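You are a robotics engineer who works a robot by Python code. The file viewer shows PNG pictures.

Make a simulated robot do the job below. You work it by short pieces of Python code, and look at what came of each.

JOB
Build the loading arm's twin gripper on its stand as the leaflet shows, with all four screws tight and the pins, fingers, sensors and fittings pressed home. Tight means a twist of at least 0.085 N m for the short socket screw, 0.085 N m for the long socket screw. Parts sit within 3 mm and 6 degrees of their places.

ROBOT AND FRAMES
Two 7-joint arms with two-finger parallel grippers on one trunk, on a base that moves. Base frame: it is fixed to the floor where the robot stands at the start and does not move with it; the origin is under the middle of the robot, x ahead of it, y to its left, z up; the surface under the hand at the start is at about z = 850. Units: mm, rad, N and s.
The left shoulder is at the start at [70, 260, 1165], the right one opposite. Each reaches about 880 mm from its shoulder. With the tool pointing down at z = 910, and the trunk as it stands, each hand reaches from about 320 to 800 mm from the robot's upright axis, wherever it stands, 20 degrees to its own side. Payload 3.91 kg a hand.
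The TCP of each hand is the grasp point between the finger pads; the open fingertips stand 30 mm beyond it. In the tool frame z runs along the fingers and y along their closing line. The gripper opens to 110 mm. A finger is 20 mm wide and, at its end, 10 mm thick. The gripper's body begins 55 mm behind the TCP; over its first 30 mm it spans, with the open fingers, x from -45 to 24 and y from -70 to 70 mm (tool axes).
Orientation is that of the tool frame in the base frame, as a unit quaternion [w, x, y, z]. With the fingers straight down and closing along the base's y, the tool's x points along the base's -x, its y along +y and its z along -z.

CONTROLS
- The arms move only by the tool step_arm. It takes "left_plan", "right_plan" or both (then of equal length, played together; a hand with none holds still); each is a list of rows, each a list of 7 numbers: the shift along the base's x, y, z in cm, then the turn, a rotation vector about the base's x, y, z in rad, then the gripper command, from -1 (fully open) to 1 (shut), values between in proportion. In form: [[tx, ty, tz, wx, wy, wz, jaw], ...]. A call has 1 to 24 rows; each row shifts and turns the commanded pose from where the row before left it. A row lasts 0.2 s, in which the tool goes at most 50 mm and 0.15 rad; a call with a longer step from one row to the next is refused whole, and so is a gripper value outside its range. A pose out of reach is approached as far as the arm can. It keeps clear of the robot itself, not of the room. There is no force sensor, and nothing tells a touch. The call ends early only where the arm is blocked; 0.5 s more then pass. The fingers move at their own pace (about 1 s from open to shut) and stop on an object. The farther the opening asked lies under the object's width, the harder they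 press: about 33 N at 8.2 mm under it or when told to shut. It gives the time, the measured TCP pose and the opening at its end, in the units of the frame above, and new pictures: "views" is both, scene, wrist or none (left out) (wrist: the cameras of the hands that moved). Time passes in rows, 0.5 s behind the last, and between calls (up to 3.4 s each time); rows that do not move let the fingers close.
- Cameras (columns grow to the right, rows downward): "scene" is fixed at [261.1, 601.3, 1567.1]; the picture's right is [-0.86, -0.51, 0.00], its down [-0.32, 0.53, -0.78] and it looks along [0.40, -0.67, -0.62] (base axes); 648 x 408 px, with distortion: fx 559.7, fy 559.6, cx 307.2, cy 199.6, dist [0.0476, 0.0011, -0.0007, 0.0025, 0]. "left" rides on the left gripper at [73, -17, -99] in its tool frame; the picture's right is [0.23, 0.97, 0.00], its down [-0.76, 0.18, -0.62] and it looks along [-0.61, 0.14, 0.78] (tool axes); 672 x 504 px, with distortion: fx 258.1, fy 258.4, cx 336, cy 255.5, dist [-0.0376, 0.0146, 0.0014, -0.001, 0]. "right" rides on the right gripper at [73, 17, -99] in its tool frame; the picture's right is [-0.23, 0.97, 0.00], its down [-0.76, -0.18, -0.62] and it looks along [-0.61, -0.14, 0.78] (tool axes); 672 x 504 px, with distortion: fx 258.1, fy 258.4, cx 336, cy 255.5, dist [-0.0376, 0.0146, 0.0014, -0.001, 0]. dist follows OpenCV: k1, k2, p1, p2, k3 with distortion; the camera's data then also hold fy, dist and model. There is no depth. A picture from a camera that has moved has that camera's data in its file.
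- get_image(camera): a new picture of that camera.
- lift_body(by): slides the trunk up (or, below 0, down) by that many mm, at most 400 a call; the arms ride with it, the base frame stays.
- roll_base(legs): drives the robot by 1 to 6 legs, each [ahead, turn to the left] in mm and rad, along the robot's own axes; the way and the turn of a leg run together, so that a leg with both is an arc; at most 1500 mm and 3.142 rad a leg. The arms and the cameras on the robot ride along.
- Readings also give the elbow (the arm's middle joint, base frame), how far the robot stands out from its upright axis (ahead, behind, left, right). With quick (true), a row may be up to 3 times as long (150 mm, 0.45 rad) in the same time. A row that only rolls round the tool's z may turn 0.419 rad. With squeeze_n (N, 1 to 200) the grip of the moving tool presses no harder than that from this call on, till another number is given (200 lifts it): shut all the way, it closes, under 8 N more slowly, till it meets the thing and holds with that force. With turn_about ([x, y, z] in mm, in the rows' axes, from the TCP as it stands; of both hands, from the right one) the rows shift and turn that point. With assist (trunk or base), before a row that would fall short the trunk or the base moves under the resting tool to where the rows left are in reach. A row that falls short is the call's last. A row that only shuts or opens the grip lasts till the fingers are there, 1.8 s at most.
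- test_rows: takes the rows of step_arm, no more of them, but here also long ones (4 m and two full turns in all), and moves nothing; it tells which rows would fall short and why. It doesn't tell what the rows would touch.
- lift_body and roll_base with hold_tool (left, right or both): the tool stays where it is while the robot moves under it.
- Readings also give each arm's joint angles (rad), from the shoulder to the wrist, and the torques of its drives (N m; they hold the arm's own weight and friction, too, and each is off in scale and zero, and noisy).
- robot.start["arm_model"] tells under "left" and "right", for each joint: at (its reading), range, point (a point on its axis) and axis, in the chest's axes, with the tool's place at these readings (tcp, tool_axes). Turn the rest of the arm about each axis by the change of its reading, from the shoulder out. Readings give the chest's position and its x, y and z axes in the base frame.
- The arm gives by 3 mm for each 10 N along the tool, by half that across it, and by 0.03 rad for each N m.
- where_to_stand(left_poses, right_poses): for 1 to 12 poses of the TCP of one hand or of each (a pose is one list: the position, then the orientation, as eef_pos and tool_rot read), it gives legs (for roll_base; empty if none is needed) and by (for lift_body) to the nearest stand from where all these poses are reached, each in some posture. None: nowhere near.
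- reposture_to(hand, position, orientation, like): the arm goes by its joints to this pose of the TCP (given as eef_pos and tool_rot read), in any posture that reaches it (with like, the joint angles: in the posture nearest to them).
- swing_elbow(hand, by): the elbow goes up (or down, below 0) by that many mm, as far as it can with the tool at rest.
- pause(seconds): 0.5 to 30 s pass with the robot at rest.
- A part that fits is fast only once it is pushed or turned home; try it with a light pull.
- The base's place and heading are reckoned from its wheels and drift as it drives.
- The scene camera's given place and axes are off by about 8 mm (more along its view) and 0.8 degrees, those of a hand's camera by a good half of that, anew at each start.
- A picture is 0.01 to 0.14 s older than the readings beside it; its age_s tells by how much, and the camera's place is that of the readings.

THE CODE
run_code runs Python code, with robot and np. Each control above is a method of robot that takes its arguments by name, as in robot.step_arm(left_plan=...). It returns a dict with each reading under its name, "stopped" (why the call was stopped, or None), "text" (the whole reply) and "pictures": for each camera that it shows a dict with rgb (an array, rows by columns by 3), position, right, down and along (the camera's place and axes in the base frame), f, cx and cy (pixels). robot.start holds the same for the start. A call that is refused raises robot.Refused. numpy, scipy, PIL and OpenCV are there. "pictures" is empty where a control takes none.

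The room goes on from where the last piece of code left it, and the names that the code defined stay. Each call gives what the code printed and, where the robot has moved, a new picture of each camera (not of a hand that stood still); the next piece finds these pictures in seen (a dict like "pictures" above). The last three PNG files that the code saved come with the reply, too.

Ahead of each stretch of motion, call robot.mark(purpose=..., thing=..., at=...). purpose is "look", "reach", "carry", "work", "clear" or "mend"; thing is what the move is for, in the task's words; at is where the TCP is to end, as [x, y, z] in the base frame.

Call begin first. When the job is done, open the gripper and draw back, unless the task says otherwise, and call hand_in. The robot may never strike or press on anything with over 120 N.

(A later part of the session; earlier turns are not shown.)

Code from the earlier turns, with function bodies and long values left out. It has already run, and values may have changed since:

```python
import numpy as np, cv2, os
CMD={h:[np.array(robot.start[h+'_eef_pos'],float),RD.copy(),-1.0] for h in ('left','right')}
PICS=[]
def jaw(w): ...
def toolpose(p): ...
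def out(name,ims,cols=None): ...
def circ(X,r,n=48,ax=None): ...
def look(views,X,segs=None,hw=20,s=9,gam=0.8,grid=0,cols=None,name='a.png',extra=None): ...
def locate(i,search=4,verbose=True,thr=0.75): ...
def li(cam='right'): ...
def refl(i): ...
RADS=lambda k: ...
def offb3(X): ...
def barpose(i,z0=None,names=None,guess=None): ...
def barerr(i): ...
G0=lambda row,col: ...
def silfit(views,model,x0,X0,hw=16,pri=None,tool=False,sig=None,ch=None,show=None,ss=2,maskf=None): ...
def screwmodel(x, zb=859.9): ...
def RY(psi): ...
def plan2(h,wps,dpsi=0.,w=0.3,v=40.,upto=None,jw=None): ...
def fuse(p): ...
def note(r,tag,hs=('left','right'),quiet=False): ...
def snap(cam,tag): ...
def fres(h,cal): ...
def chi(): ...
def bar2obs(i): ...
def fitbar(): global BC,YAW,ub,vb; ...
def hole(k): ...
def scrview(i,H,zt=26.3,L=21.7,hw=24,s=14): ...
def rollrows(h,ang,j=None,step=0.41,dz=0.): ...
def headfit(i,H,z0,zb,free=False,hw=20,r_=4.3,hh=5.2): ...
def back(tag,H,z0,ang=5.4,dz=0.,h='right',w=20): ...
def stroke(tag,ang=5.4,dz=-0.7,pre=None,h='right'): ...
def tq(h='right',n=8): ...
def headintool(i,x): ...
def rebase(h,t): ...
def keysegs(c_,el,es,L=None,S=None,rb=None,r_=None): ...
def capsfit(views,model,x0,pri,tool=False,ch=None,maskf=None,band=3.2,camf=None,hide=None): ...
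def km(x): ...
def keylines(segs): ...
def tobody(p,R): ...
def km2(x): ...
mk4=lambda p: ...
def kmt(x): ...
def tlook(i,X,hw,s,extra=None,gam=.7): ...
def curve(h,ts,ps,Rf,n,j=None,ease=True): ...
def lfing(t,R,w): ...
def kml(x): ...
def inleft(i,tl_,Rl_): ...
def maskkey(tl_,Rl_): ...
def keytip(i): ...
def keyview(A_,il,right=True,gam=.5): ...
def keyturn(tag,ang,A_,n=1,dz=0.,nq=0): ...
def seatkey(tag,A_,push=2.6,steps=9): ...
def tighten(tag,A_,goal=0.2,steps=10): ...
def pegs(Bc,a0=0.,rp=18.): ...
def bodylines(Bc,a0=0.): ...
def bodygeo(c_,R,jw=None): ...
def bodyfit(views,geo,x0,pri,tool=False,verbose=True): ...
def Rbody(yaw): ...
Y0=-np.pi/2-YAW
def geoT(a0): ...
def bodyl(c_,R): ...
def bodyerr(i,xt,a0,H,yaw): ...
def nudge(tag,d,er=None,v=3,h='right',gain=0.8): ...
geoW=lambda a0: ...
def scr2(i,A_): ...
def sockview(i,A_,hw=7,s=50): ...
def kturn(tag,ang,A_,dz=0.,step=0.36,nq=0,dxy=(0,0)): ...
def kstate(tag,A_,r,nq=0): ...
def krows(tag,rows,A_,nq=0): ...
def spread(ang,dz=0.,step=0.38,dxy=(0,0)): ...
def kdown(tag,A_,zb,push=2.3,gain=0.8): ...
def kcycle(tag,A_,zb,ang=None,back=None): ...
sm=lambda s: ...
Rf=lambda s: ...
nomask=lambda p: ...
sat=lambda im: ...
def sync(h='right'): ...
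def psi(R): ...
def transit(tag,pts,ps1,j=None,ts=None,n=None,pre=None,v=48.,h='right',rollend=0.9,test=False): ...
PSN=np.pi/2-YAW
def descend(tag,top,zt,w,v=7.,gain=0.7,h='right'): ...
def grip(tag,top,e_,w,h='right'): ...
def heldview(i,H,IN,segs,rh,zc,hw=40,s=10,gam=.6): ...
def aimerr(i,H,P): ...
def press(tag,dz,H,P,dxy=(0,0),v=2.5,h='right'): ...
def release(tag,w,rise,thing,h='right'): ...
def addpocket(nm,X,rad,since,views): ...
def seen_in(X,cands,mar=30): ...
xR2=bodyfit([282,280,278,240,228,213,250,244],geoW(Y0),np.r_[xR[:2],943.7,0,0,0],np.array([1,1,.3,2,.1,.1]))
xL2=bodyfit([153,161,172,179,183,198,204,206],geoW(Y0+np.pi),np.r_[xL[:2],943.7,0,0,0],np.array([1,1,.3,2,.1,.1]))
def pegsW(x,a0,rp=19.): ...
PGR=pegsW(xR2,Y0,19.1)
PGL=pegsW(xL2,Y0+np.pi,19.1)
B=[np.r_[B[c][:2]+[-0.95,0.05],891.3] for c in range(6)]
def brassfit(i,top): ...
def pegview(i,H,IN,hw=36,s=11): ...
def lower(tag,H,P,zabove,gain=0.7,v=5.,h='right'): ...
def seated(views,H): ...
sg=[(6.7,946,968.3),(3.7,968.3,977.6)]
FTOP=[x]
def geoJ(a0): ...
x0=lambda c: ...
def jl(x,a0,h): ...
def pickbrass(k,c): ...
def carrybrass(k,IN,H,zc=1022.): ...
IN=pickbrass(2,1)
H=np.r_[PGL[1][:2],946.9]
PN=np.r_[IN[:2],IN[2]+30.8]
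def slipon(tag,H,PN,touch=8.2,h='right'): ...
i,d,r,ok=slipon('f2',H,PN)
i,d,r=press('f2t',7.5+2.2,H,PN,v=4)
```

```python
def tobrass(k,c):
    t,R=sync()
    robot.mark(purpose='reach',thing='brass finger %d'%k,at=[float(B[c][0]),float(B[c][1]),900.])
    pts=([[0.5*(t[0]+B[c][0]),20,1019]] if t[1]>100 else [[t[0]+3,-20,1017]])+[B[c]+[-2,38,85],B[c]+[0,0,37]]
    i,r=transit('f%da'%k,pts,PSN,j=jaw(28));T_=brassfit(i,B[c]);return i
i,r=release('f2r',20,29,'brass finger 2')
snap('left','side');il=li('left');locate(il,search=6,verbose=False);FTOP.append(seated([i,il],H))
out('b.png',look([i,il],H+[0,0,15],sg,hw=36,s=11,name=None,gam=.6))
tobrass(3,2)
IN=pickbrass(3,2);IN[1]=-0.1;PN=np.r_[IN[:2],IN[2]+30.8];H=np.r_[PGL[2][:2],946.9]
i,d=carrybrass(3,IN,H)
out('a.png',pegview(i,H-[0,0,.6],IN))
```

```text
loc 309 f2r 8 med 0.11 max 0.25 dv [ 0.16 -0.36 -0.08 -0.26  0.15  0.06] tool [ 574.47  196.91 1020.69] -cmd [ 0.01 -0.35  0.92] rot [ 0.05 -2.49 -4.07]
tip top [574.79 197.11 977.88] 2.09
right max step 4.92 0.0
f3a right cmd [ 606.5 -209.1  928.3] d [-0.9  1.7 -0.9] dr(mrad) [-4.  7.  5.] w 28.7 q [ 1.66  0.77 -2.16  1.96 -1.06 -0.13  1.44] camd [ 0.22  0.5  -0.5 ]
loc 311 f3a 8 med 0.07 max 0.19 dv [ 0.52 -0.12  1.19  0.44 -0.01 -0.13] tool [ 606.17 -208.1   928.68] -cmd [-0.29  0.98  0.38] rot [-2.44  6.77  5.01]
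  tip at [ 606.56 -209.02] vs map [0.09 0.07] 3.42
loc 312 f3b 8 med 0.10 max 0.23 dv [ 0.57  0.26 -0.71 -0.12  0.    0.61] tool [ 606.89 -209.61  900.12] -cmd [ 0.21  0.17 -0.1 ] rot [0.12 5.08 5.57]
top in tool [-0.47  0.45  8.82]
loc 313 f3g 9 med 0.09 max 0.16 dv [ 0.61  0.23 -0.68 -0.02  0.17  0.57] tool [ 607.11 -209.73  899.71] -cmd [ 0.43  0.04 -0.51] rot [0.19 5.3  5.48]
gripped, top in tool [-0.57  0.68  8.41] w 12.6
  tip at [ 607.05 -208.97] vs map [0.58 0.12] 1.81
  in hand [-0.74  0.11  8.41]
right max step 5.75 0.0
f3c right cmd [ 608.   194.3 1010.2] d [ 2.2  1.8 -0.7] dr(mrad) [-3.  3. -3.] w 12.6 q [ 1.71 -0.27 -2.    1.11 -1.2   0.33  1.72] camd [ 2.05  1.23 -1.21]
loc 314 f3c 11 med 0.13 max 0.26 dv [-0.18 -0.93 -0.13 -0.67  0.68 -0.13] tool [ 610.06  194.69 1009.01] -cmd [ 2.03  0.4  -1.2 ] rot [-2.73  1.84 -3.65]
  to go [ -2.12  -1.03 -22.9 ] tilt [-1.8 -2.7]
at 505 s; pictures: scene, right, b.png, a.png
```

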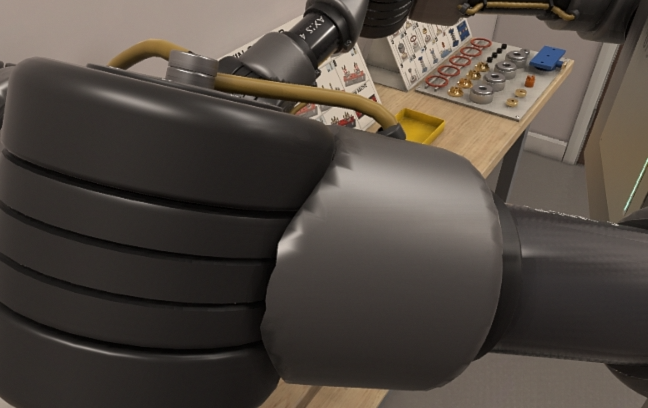

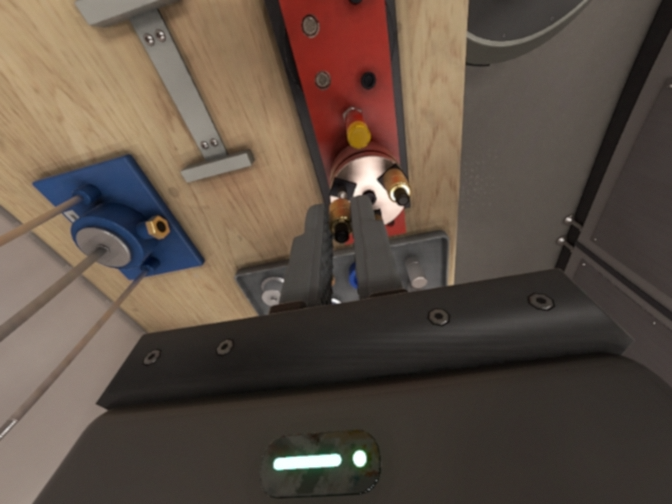

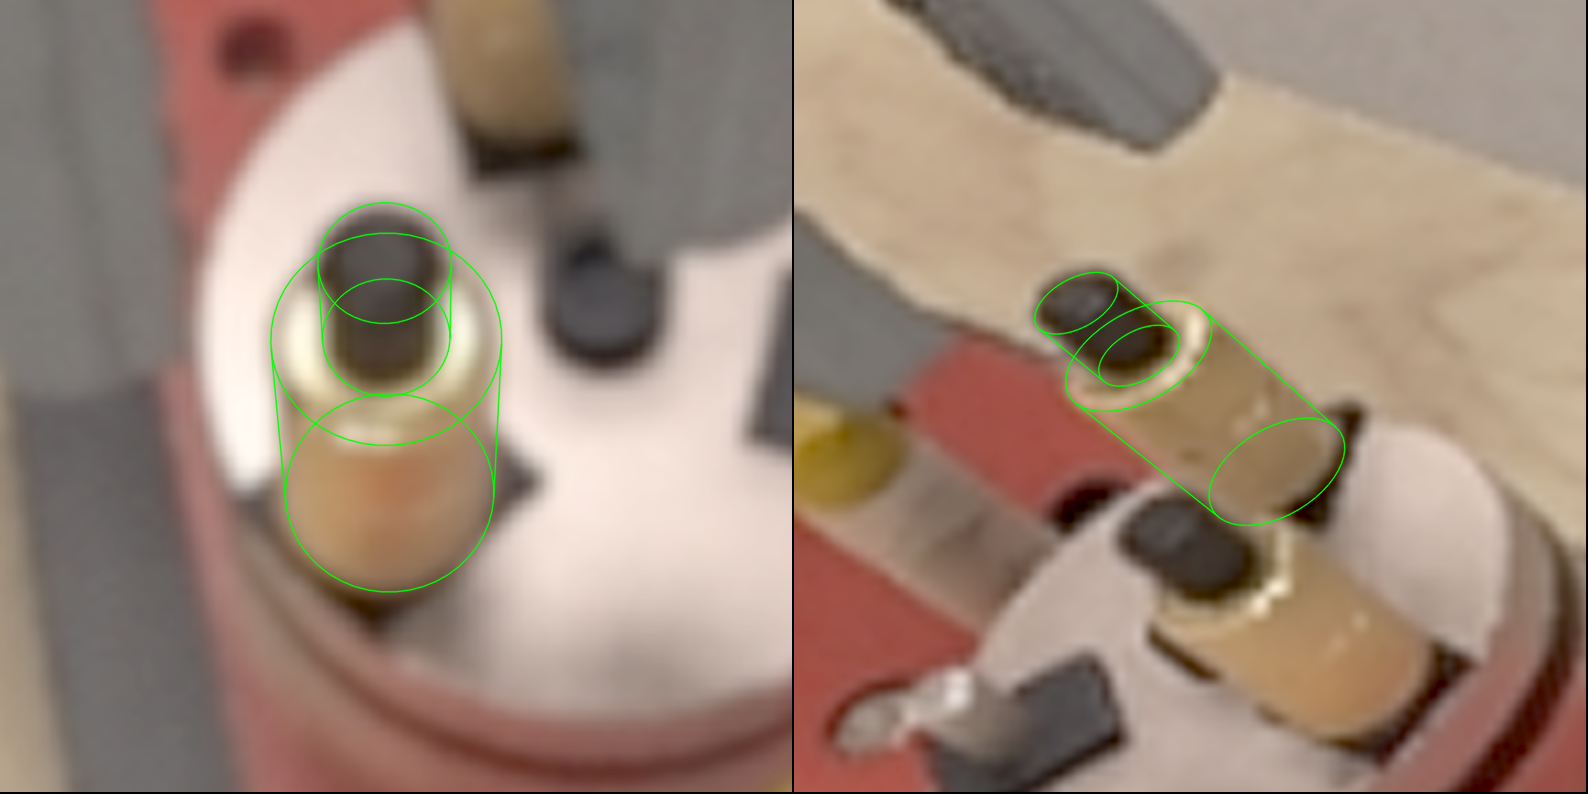

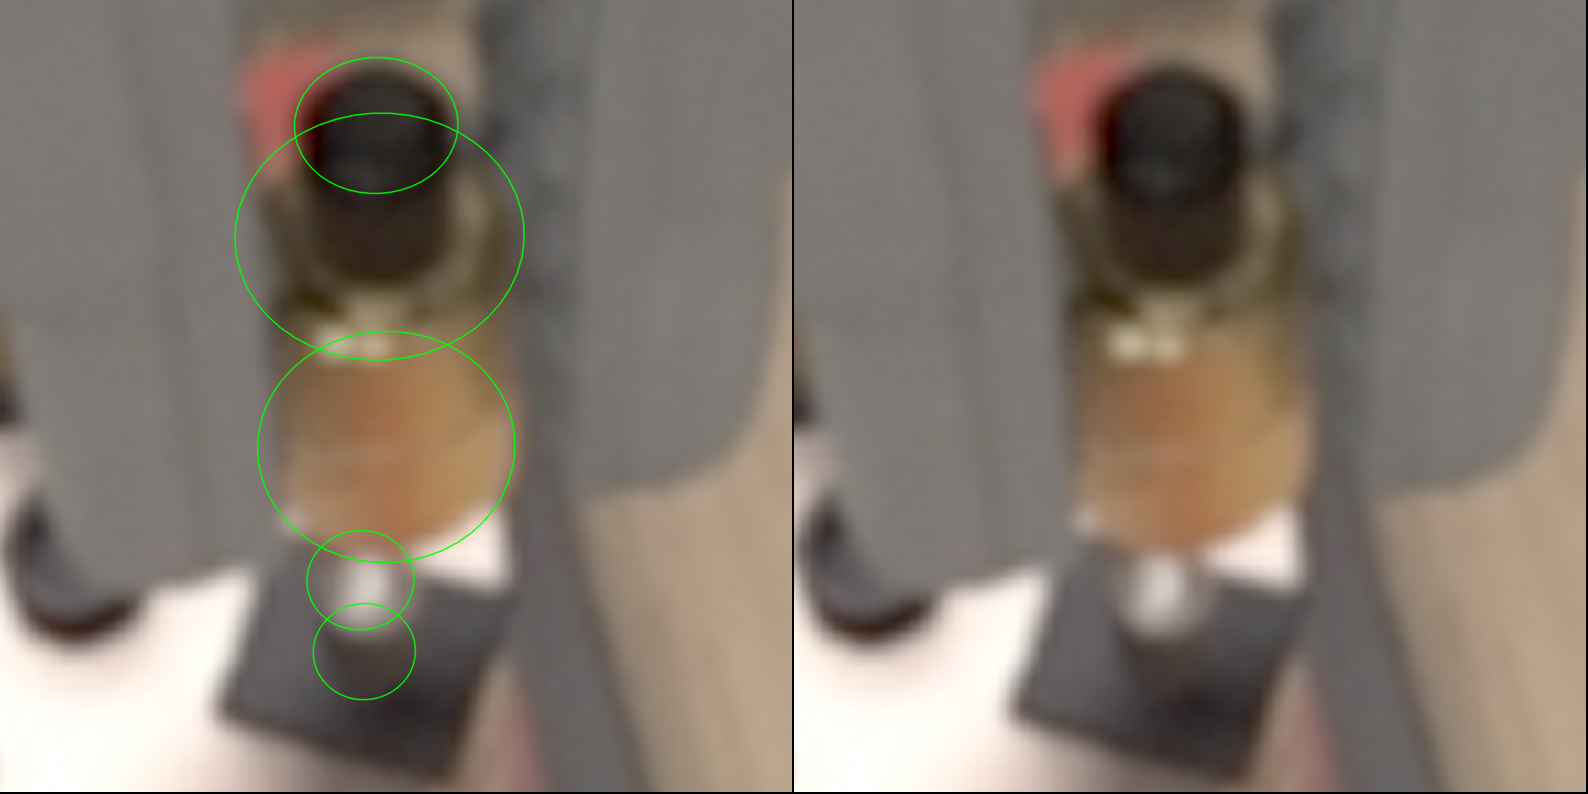

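```python
def presshome(tag,H,PN,d,thing,over=7.0,pull=2.0,tol=0.7):
    t,R=toolpose(PICS[li('right')]);robot.mark(purpose='work',thing=thing+' (press home)',at=[float(H[0]),float(H[1]),float(t[2]+d[2])])
    o=t[2]-CMD['right'][0][2];o=min(max(o,-1.0),0.6) if abs(o)<1.6 else None
    i,d,r=press(tag+'p',d[2]-over,H,PN,v=2.3);z1=d[2]
    if d[2]<-tol: print('NOT HOME');return i,d,False
    i,d,r=press(tag+'t',over+z1*-1+pull,H,PN,v=4)
    ok=d[2]>z1-0.7;print('holds' if ok else 'CAME UP');return i,d,ok
H=H+[0.25,-0.15,0]
i,d,r,ok=slipon('f3',H,PN);print(ok)
if ok: i,d,ok=presshome('f3',H,PN,d,'brass finger 3')
out('a.png',pegview(i,H-[0,0,.6],IN))
```

```text
f3d n 8 to go [  1.91  -0.08 -11.  ] t-cmd [-0.49  0.03 -0.6 ] tilt [-0.7 -0.2] tq [22.93, 5.22, 5.32, -2.84] 12.6 
f3e n 8 to go [-0.08 -0.18 -6.4 ] t-cmd [ 0.6   0.2  -0.19] tilt [-1.9 -1. ] tq [23.67, 3.57, 5.34, -1.93] 12.6 
True
f3p n 6 to go [-0.45 -0.05 -0.19] t-cmd [ 0.79 -0.    7.  ] tilt [2.6 0.8] tq [16.54, 2.9, 3.35, -0.21] 12.6 
f3t n 7 to go [-0.47 -0.15 -0.18] t-cmd [ 0.91  0.18 -2.21] tilt [-0.  -1.4] tq [26.08, 4.25, 6.87, -2.15] 12.6 
holds
at 510 s; pictures: scene, right, a.png
```

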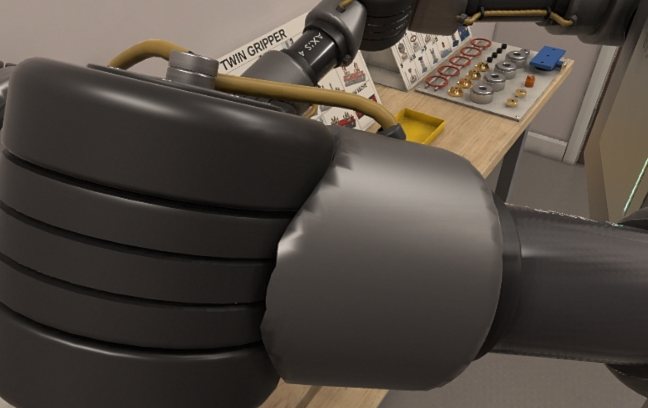

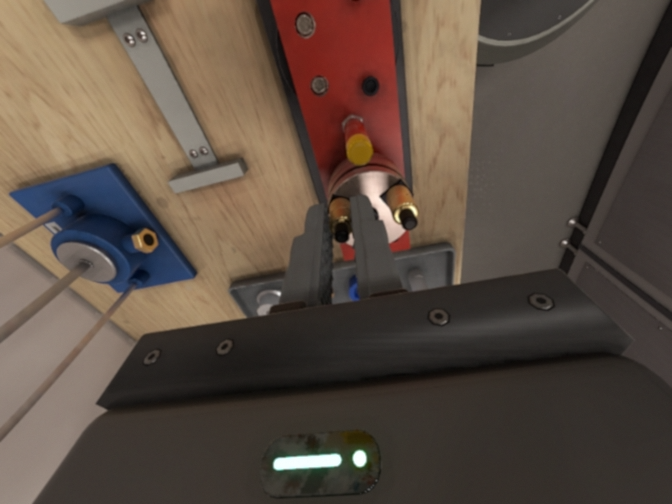

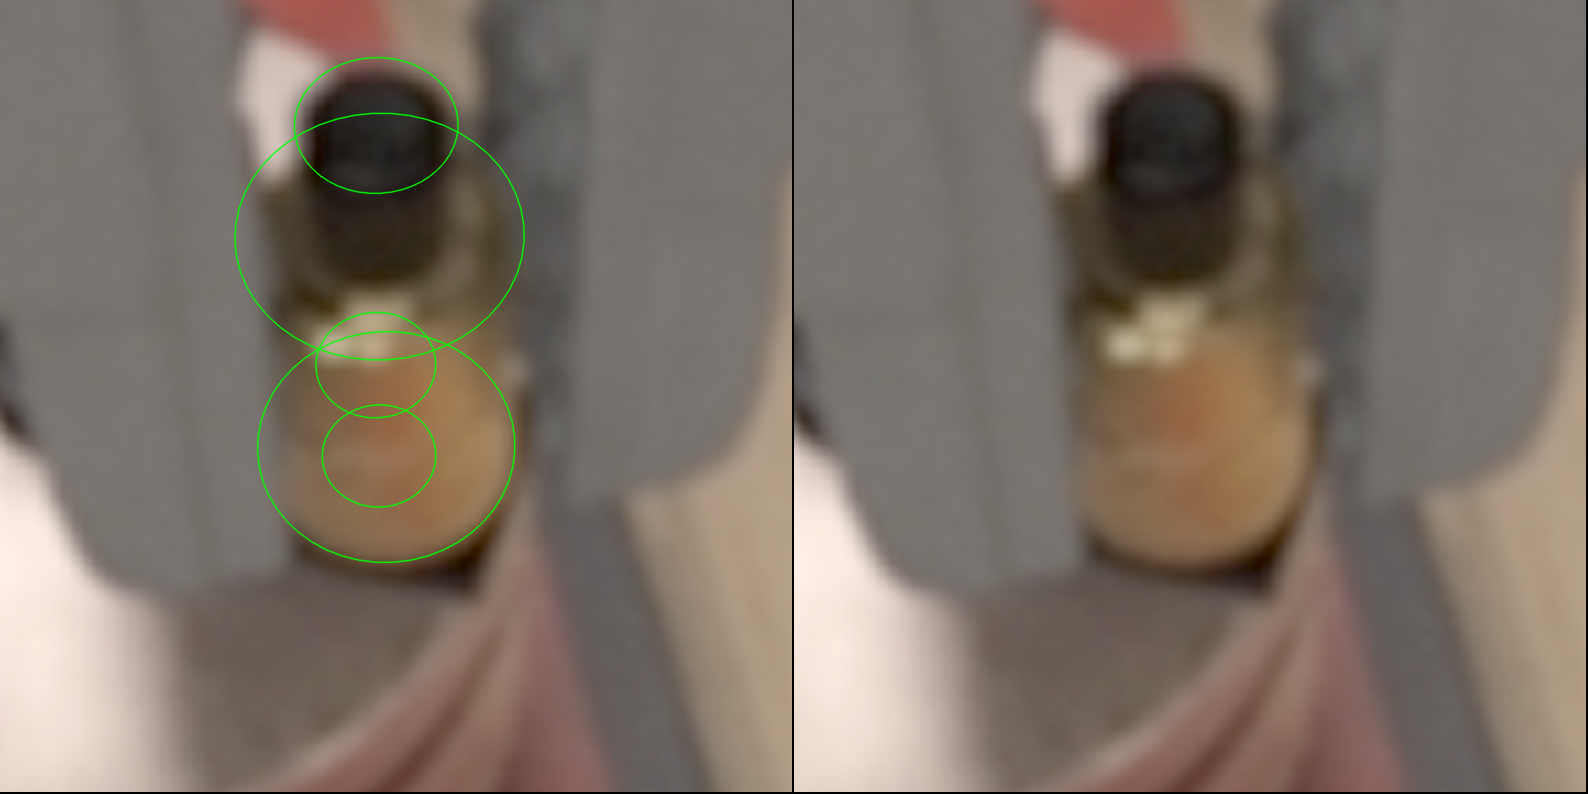

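```python
i,r=release('f3r',20,30,'brass finger 3')
snap('left','side');il=li('left');locate(il,search=6,verbose=False);FTOP.append(seated([i,il],H))
out('b.png',look([i,il],np.r_[xL2[:2],962],None,hw=50,s=8,name=None,gam=.6,extra=[circ(np.r_[P[:2],977.7],3.7) for P in PGL]))
tobrass(4,3)
IN=pickbrass(4,3);IN[1]=-0.1;PN=np.r_[IN[:2],IN[2]+30.8];H=np.r_[PGR[1][:2],946.9]
i,d=carrybrass(4,IN,H)
out('a.png',pegview(i,H-[0,0,.6],IN))
```

```text
loc 319 f3r 11 med 0.11 max 0.29 dv [ 0.29 -0.41  0.43 -0.25 -0.42 -0.44] tool [ 607.75  192.47 1018.62] -cmd [ 0.07 -0.95  0.12] rot [-1.95 -0.59 -3.63]
tip top [608.7  194.21 977.66] 2.77
right max step 5.57 0.0
f4a right cmd [ 602.4 -254.9  928.3] d [-1.5 -1.5 -0.8] dr(mrad) [-1.  1. -3.] w 28.4 q [ 1.64  0.9  -2.15  1.97 -1.07 -0.15  1.32] camd [-1.51 -0.68 -1.  ]
loc 321 f4a 7 med 0.05 max 0.09 dv [ 0.6  -0.26  0.    0.01  0.08 -0.44] tool [ 601.77 -256.4   927.36] -cmd [-0.63 -1.49 -0.94] rot [-1.71 -0.73 -3.64]
  tip at [ 602.43 -254.77] vs map [0.03 0.13] 3.27
loc 322 f4b 6 med 0.06 max 0.12 dv [ 0.25 -0.35 -0.08 -0.03 -0.24 -0.5 ] tool [ 602.34 -253.92  901.15] -cmd [-0.5  -0.06 -0.38] rot [-2.6  -1.07 -3.95]
top in tool [ 0.96 -0.15  9.85]
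loc 323 f4g 7 med 0.05 max 0.12 dv [ 0.18 -0.55 -0.   -0.14 -0.24  0.06] tool [ 602.03 -253.04  900.99] -cmd [-0.81  0.82 -0.55] rot [-3.05 -1.35  4.49]
gripped, top in tool [ 1.81 -0.51  9.69] w 12.6
  tip at [ 601.89 -254.31] vs map [-0.51  0.6 ] 1.5
  in hand [1.25 0.04 9.69]
right max step 5.13 0.0
f4c right cmd [ 595.1   46.4 1011.5] d [ 1.2 -2.2 -0.7] dr(mrad) [ 3.  3. -8.] w 12.6 q [ 1.74  0.16 -1.94  1.74 -1.2   0.11  1.88] camd [ 1.34 -2.42 -2.19]
loc 324 f4c 23 med 0.14 max 0.25 dv [ 0.27 -0.11  0.2   0.71  0.33  1.89] tool [ 596.55   44.26 1010.42] -cmd [ 1.4  -2.17 -1.07] rot [ 4.51  3.39 -4.99]
  to go [ -1.25   3.24 -23.03] tilt [-3.4  4.5]
at 519 s; pictures: scene, right, b.png, a.png
```

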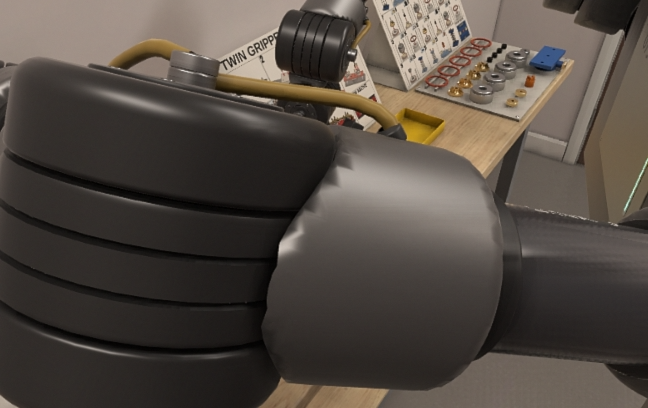

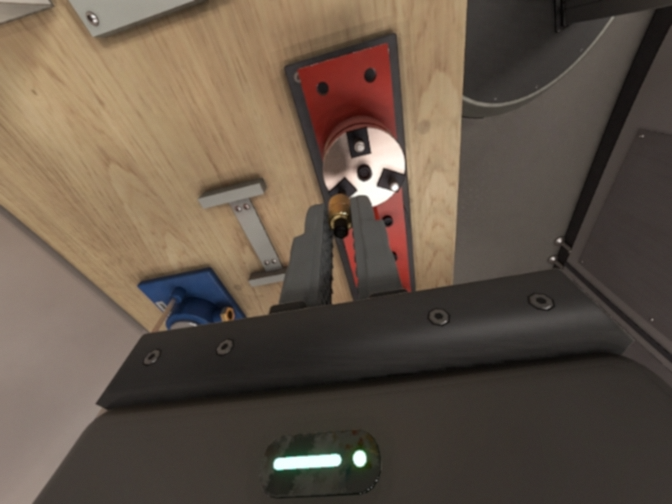

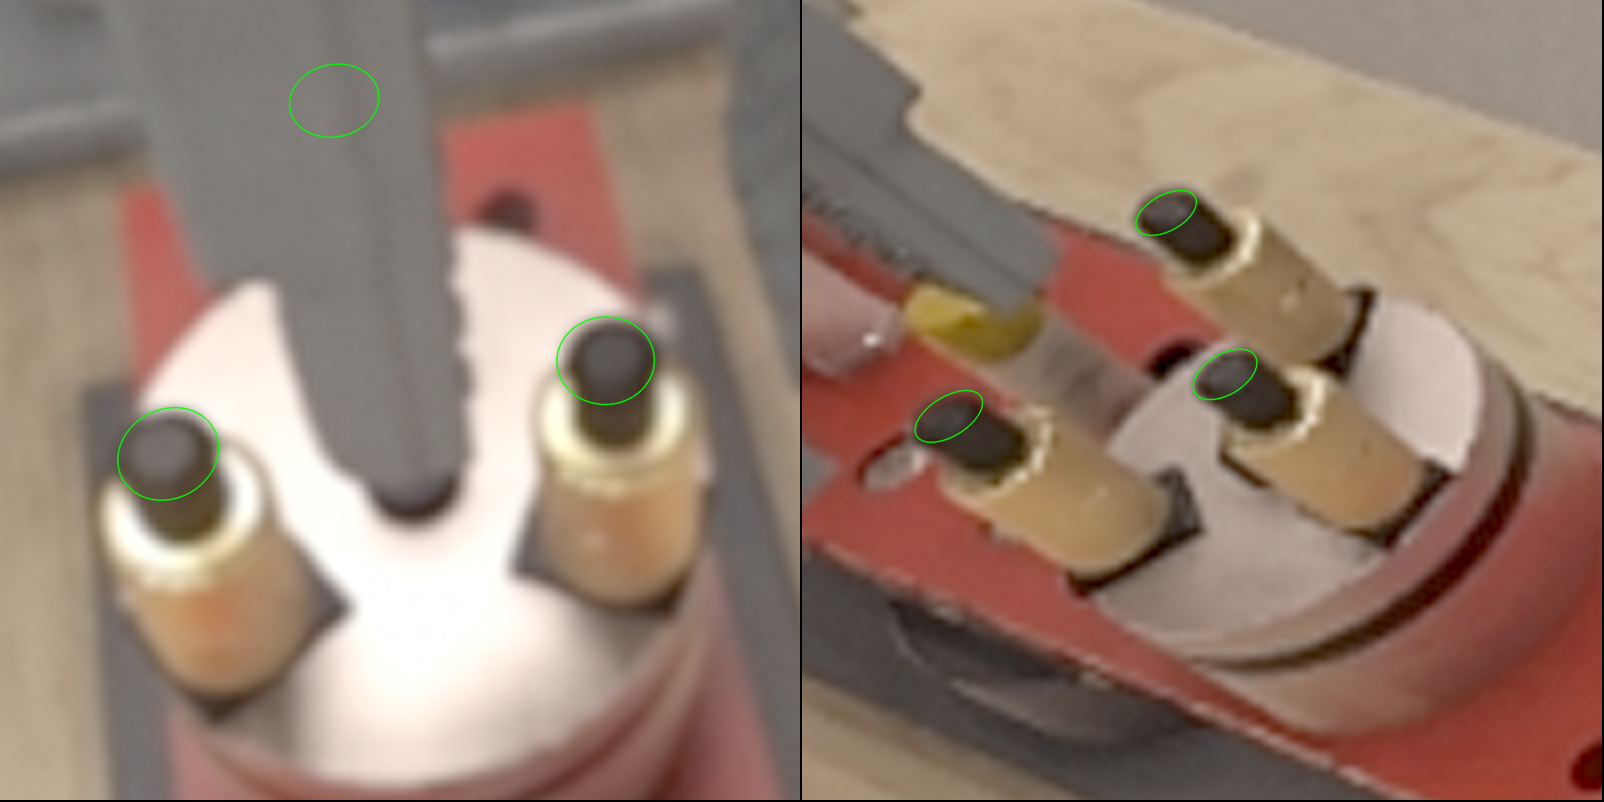

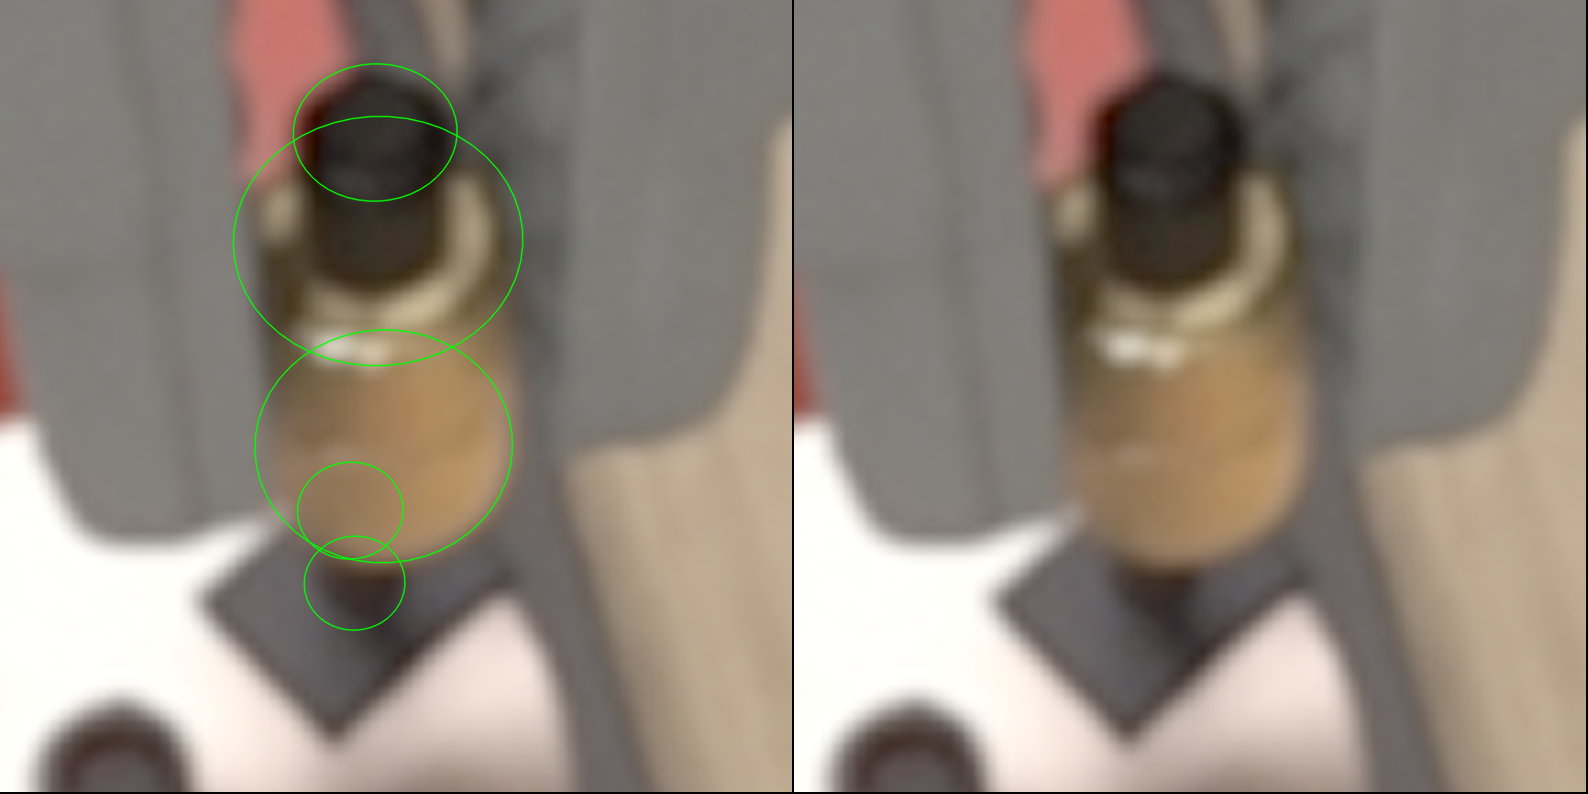

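```python
xb=bodyfit([i],geoW(Y0),xR2,np.array([1,1,.05,.1,.05,.05]));db=xb[:2]-xR2[:2];print('body seen at',db)
H=H+np.r_[np.clip(db,-.5,.5)*0.7,0]
i,d,r,ok=slipon('f4',H,PN);print(ok)
if ok: i,d,ok=presshome('f4',H,PN,d,'brass finger 4')
out('a.png',pegview(i,H-[0,0,.6],IN))
```

```text
body [577.92  38.59 944.04   0.11   0.03  -0.01] 107 rms 0.38
body seen at [0.1  0.21]
f4d n 24 to go [ -0.    -1.42 -10.92] t-cmd [ 1.04  0.26 -0.55] tilt [-3.1  4.7] tq [23.28, 3.25, 7.11, -0.81] 12.6 
f4e n 24 to go [-0.26 -0.39 -6.8 ] t-cmd [ 1.17 -0.    0.25] tilt [-0.   3.2] tq [21.89, 2.77, 7.19, -0.13] 12.6 
True
f4p n 23 to go [-0.58 -0.23 -0.01] t-cmd [ 1.32 -0.07  7.26] tilt [4.2 1.1] tq [14.65, 0.42, 4.22, 0.56] 12.6 
f4t n 23 to go [-0.66 -0.26 -0.05] t-cmd [ 1.52 -0.1  -1.71] tilt [1.4 2.6] tq [24.28, 3.47, 8.69, -0.03] 12.6 
holds
at 524 s; pictures: scene, right, a.png
```

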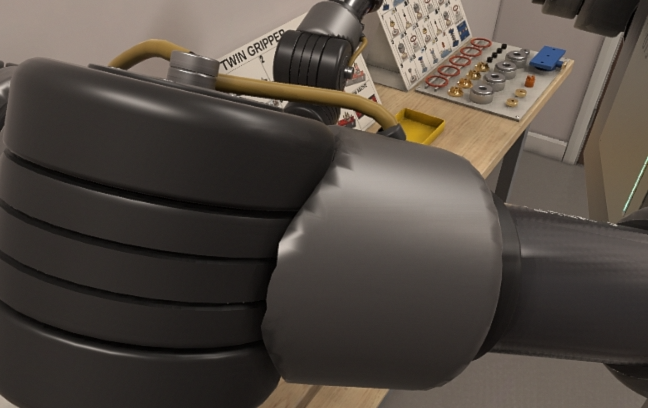

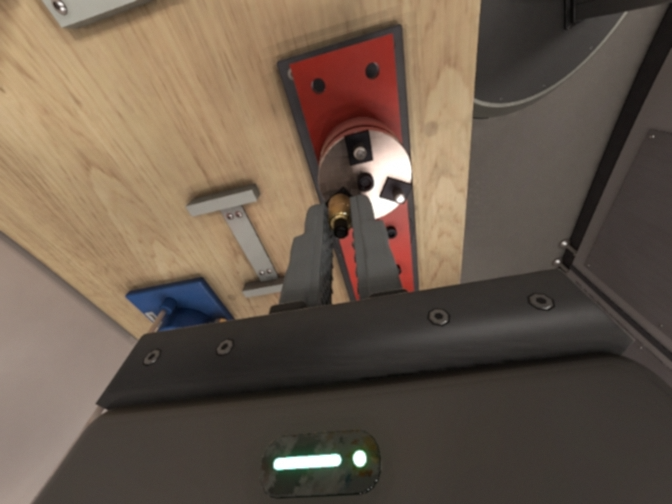

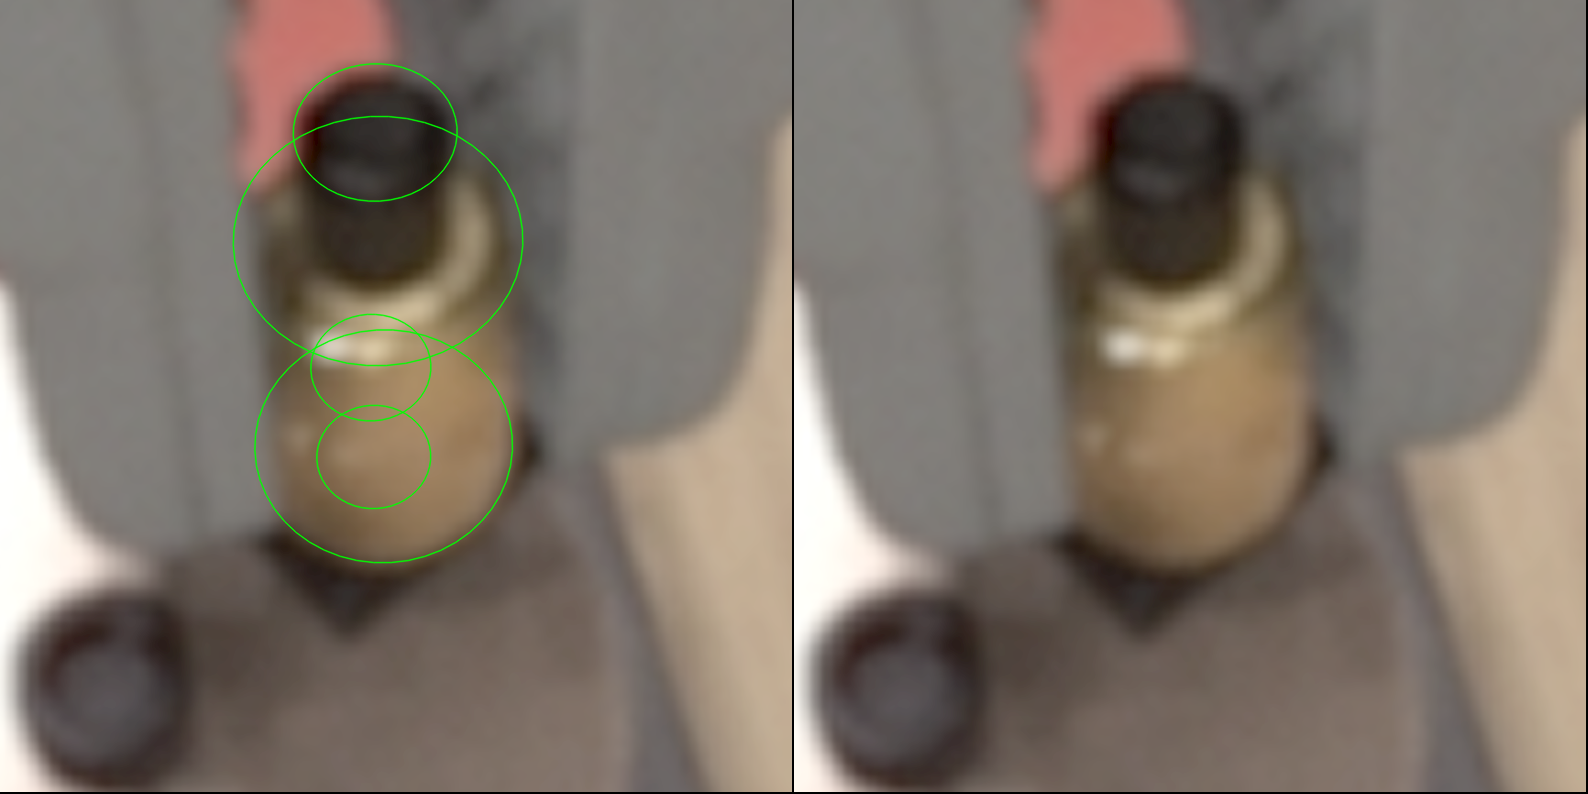

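```python
i,r=release('f4r',20,28,'brass finger 4');FTOP.append(seated([i],H))
out('b.png',look([i],np.r_[xR2[:2],962],None,hw=50,s=8,name=None,gam=.6,extra=[circ(np.r_[H[:2],977.7],3.7)]))
PGR=[P+np.r_[0.07,0.15,0] for P in pegsW(xR2,Y0,19.35)]
tobrass(5,4)
IN=pickbrass(5,4);IN[1]=0.1;PN=np.r_[IN[:2],IN[2]+30.8];H=np.r_[PGR[2][:2],946.9]
i,d=carrybrass(5,IN,H)
out('a.png',pegview(i,H-[0,0,.6],IN))
```

```text
loc 329 f4r 24 med 0.13 max 0.34 dv [ 0.22 -0.18 -0.15 -0.53  0.5  -0.09] tool [ 594.71   48.83 1015.75] -cmd [ 0.39  0.74 -1.4 ] rot [ 2.68 -0.27 -6.21]
tip top [596.23  48.45 974.13] 4.53
right max step 5.8 0.0
f5a right cmd [ 598.3 -300.7  928.3] d [ 1.6 -1.1  1.4] dr(mrad) [0. 6. 2.] w 28.6 q [ 1.68  1.02 -2.17  1.96 -1.08 -0.13  1.2 ] camd [ 2.06 -1.06  1.8 ]
loc 330 f5a 6 med 0.07 max 0.09 dv [ 0.34  0.36 -0.77  0.06  0.44  0.44] tool [ 600.15 -301.35  929.11] -cmd [ 1.81 -0.63  0.81] rot [0.5  4.91 2.96]
  tip at [ 598.3  -300.56] vs map [-0.03  0.17] 3.48
loc 331 f5b 5 med 0.04 max 0.06 dv [-0.4  -0.38  0.21 -0.12  0.18 -0.72] tool [ 597.05 -300.9   901.74] -cmd [-0.01 -0.62  1.95] rot [-3.88 -1.7   3.21]
top in tool [-0.33 -1.2  10.44]
loc 332 f5g 6 med 0.03 max 0.08 dv [-0.4  -0.38  0.23 -0.09  0.27 -0.76] tool [ 597.48 -300.71  901.41] -cmd [-0.42 -0.35  1.62] rot [-3.83 -1.37  3.16]
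gripped, top in tool [-0.09 -0.8  10.11] w 12.7
  tip at [ 597.71 -300.53] vs map [-0.62  0.2 ] 1.9
  in hand [-0.23 -0.16 10.11]
right max step 5.26 0.0
f5c right cmd [ 562.1   49.7 1011.9] d [ 0.4  1.6 -0.6] dr(mrad) [0. 6. 2.] w 12.6 q [ 1.73  0.14 -1.91  1.84 -1.23  0.07  1.99] camd [ 0.63  0.85 -1.31]
loc 333 f5c 21 med 0.09 max 0.25 dv [-0.02 -0.26  0.61  0.02 -0.02 -0.36] tool [ 562.26   50.71 1011.53] -cmd [ 0.2   1.05 -0.37] rot [0.25 4.44 3.33]
  to go [  0.07  -1.31 -23.73] tilt [-4.4  0.2]
at 534 s; pictures: scene, right, b.png, a.png
```

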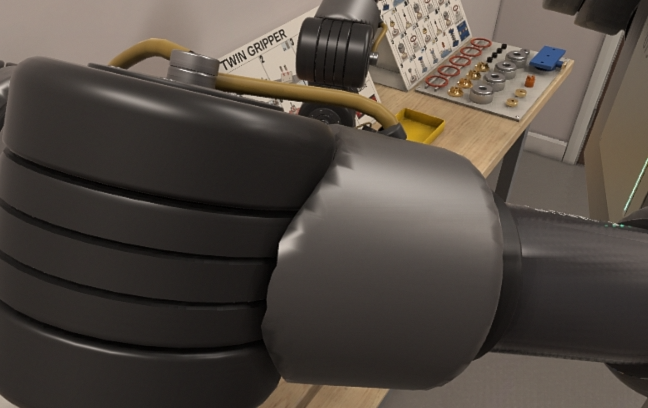

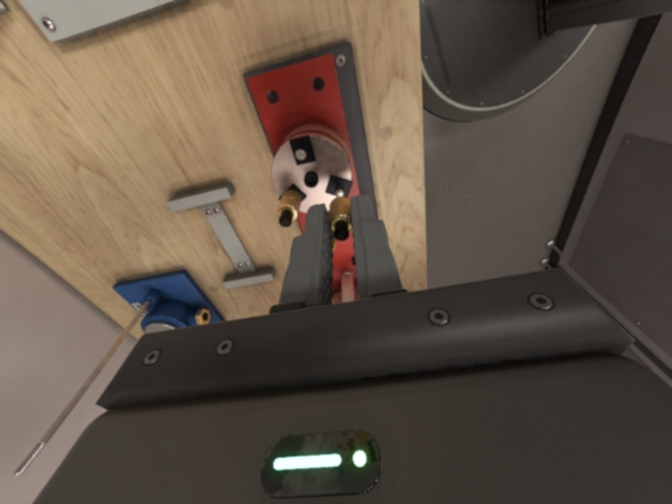

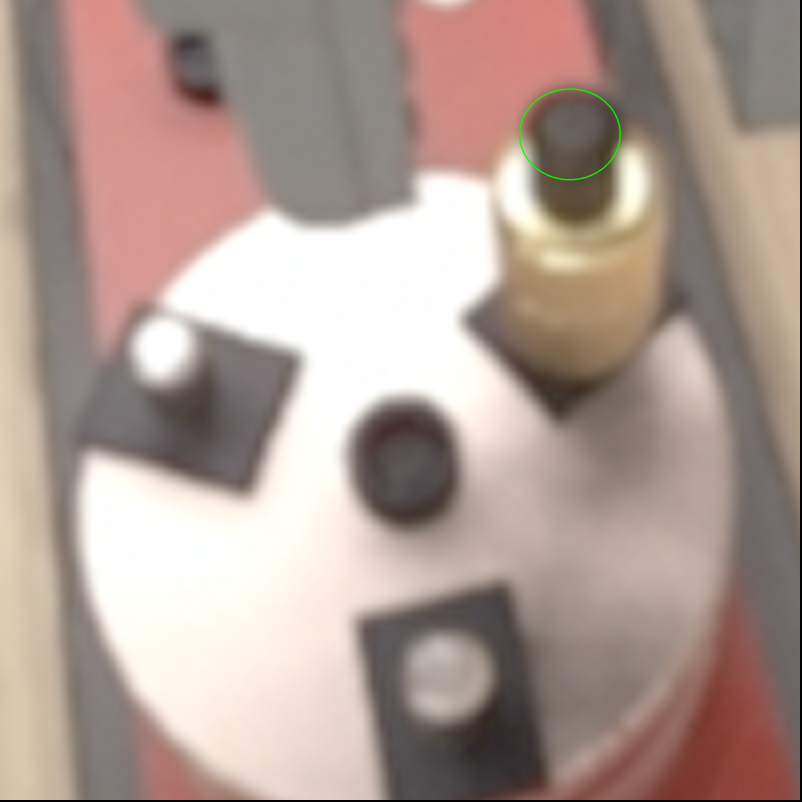

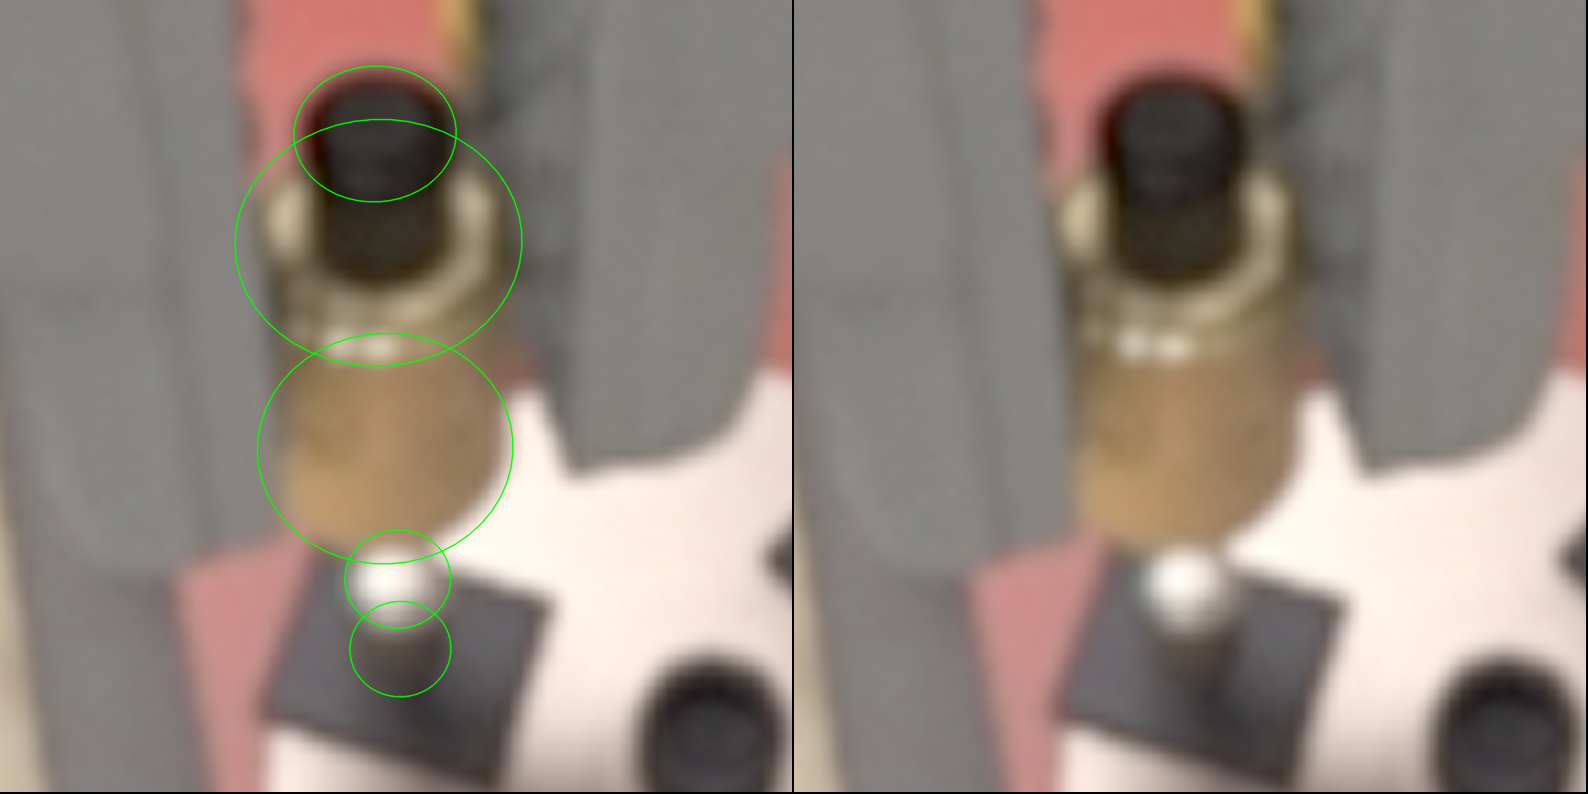

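```python
H=H+[-0.15,-0.1,0];IN[1]=0.0;PN=np.r_[IN[:2],IN[2]+30.8]
i,d,r,ok=slipon('f5',H,PN);print(ok)
if ok: i,d,ok=presshome('f5',H,PN,d,'brass finger 5')
out('a.png',pegview(i,H-[0,0,.6],IN))
```

```text
f5d n 21 to go [ -0.29   0.03 -10.74] t-cmd [ 0.37  0.54 -0.03] tilt [-3.   1.8] tq [22.58, 3.84, 6.65, 0.13] 12.6 
f5e n 21 to go [-0.11  0.35 -5.97] t-cmd [ 0.4   0.16 -0.06] tilt [-4.6  2.9] tq [22.19, 4.42, 6.34, -0.6] 12.6 
True
f5p n 21 to go [ 0.09 -0.07  0.02] t-cmd [0.03 0.58 6.91] tilt [-0.3  3. ] tq [15.74, 2.93, 2.49, -0.72] 12.6 
f5t n 21 to go [-0.   -0.06  0.  ] t-cmd [ 0.23  0.59 -2.04] tilt [-2.9  2.6] tq [25.33, 5.03, 7.66, -0.78] 12.6 
holds
at 539 s; pictures: scene, right, a.png
```

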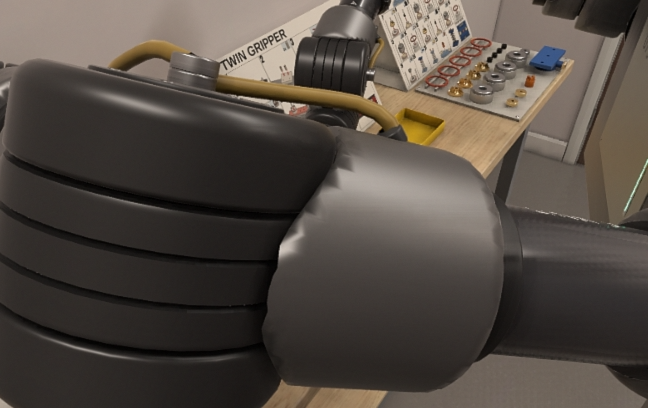

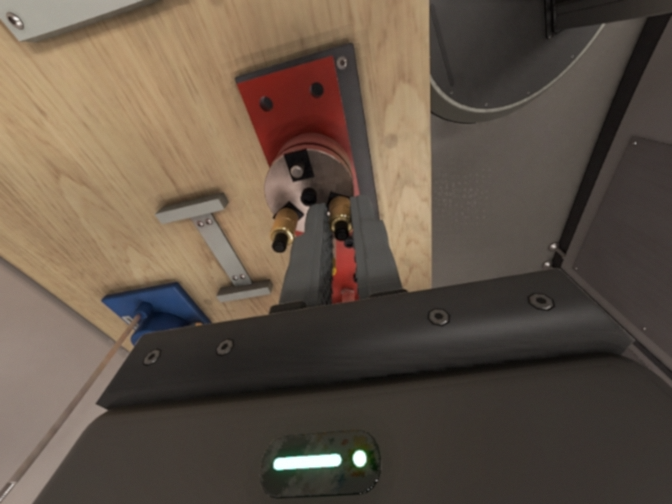

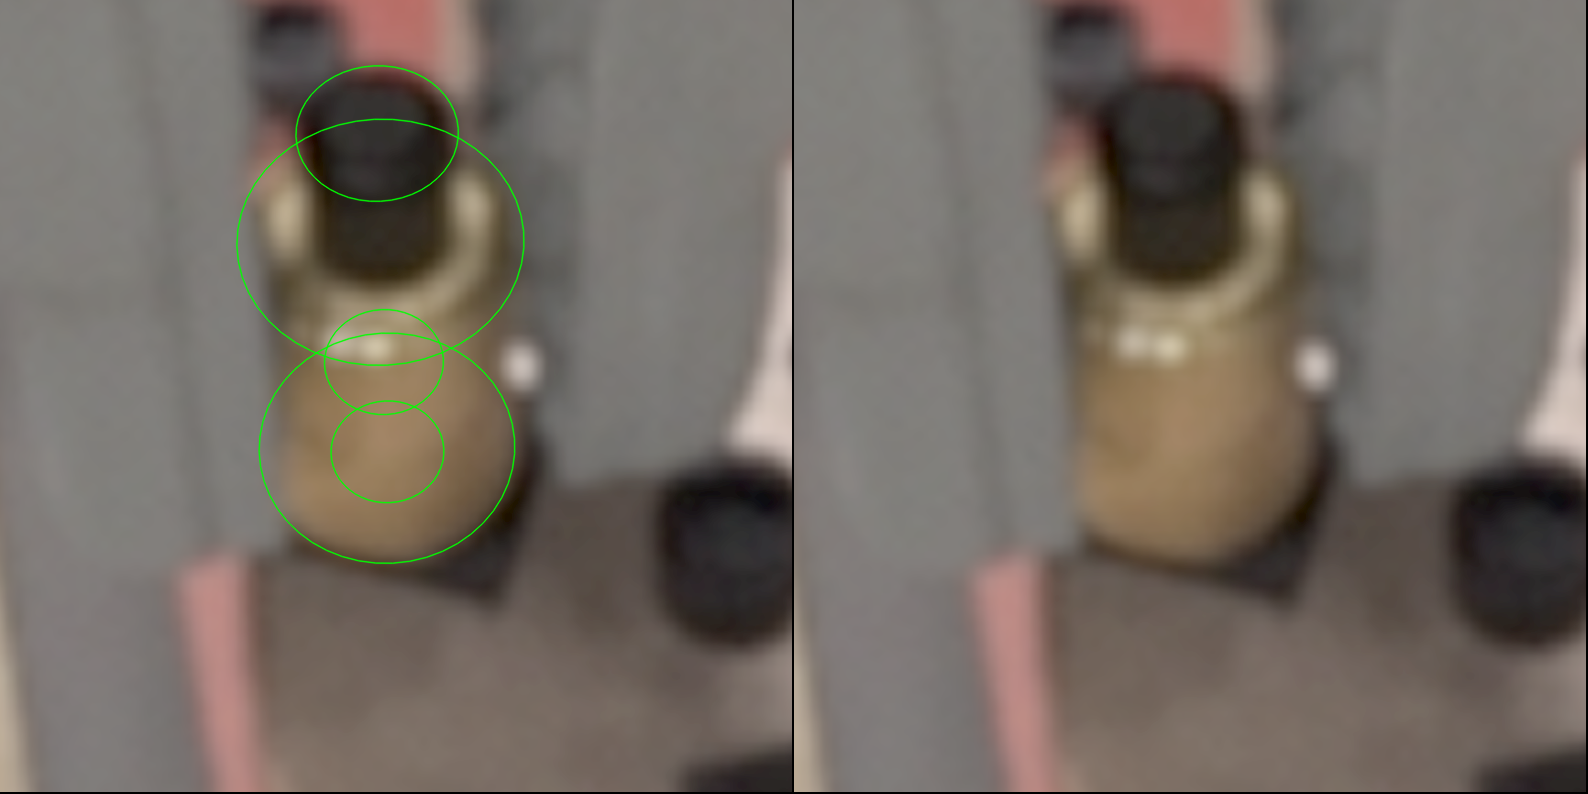

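```python
i,r=release('f5r',20,29,'brass finger 5')
out('b.png',look([i],np.r_[xR2[:2],962],None,hw=50,s=8,name=None,gam=.6,extra=[circ(np.r_[P[:2],977.7],3.7) for P in PGR[1:]]))
tobrass(6,5)
IN=pickbrass(6,5);IN[1]=0.05;PN=np.r_[IN[:2],IN[2]+30.8];H=np.r_[PGR[0][:2],946.9]
i,d=carrybrass(6,IN,H)
out('a.png',pegview(i,H-[0,0,.6],IN))
```

```text
loc 338 f5r 20 med 0.11 max 0.43 dv [-0.2  -0.52  0.75 -0.45  0.43 -0.15] tool [ 561.97   48.7  1017.75] -cmd [ 0.19  0.   -1.1 ] rot [2.02 3.24 3.66]
right max step 5.93 0.0
f6a right cmd [ 594.3 -346.5  928.3] d [ 0.3 -1.6 -0.1] dr(mrad) [ 3. -0. -3.] w 28.5 q [ 1.66  1.14 -2.15  1.93 -1.08 -0.13  1.05] camd [ 0.53 -2.44  0.2 ]
loc 339 f6a 5 med 0.05 max 0.19 dv [-0.15  0.06 -0.19  0.12 -0.26 -0.33] tool [ 594.68 -348.32  928.31] -cmd [ 0.42 -1.78  0.01] rot [ 3.32 -0.47 -2.94]
  tip at [ 594.27 -346.39] vs map [0.01 0.15] 3.59
loc 340 f6b 3 med 0.15 max 0.25 dv [ 0.11  0.02 -0.09 -0.09 -0.09 -0.56] tool [ 595.1  -347.06  901.58] -cmd [ 1.13 -1.76  0.99] rot [ 4.63 -0.66 -2.63]
top in tool [-0.41  0.88 10.28]
loc 341 f6g 3 med 0.17 max 0.19 dv [ 0.84  0.02 -0.47 -0.21 -1.05 -0.37] tool [ 593.68 -347.05  901.46] -cmd [ 0.32 -1.8   0.86] rot [ 5.36 -1.19 -3.2 ]
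gripped, top in tool [-0.52 -0.53 10.16] w 12.5
  tip at [ 593.83 -346.44] vs map [-0.43  0.1 ] 3.2
  in hand [-0.58 -0.09 10.16]
right max step 5.45 0.0
f6c right cmd [ 576.2   19.3 1012. ] d [-0.7  0.  -0.6] dr(mrad) [-1.  1. -1.] w 12.5 q [ 1.75  0.21 -1.95  1.87 -1.2   0.07  1.95] camd [-0.28  1.55 -1.76]
loc 342 f6c 23 med 0.08 max 0.20 dv [ 0.87 -0.51 -0.31 -0.    0.18 -1.23] tool [ 576.77   19.4  1010.43] -cmd [ 0.6   0.14 -1.53] rot [-1.8  -0.11 -1.95]
  to go [ -0.6   -0.65 -22.57] tilt [ 0.1 -1.8]
at 548 s; pictures: scene, right, b.png, a.png
```

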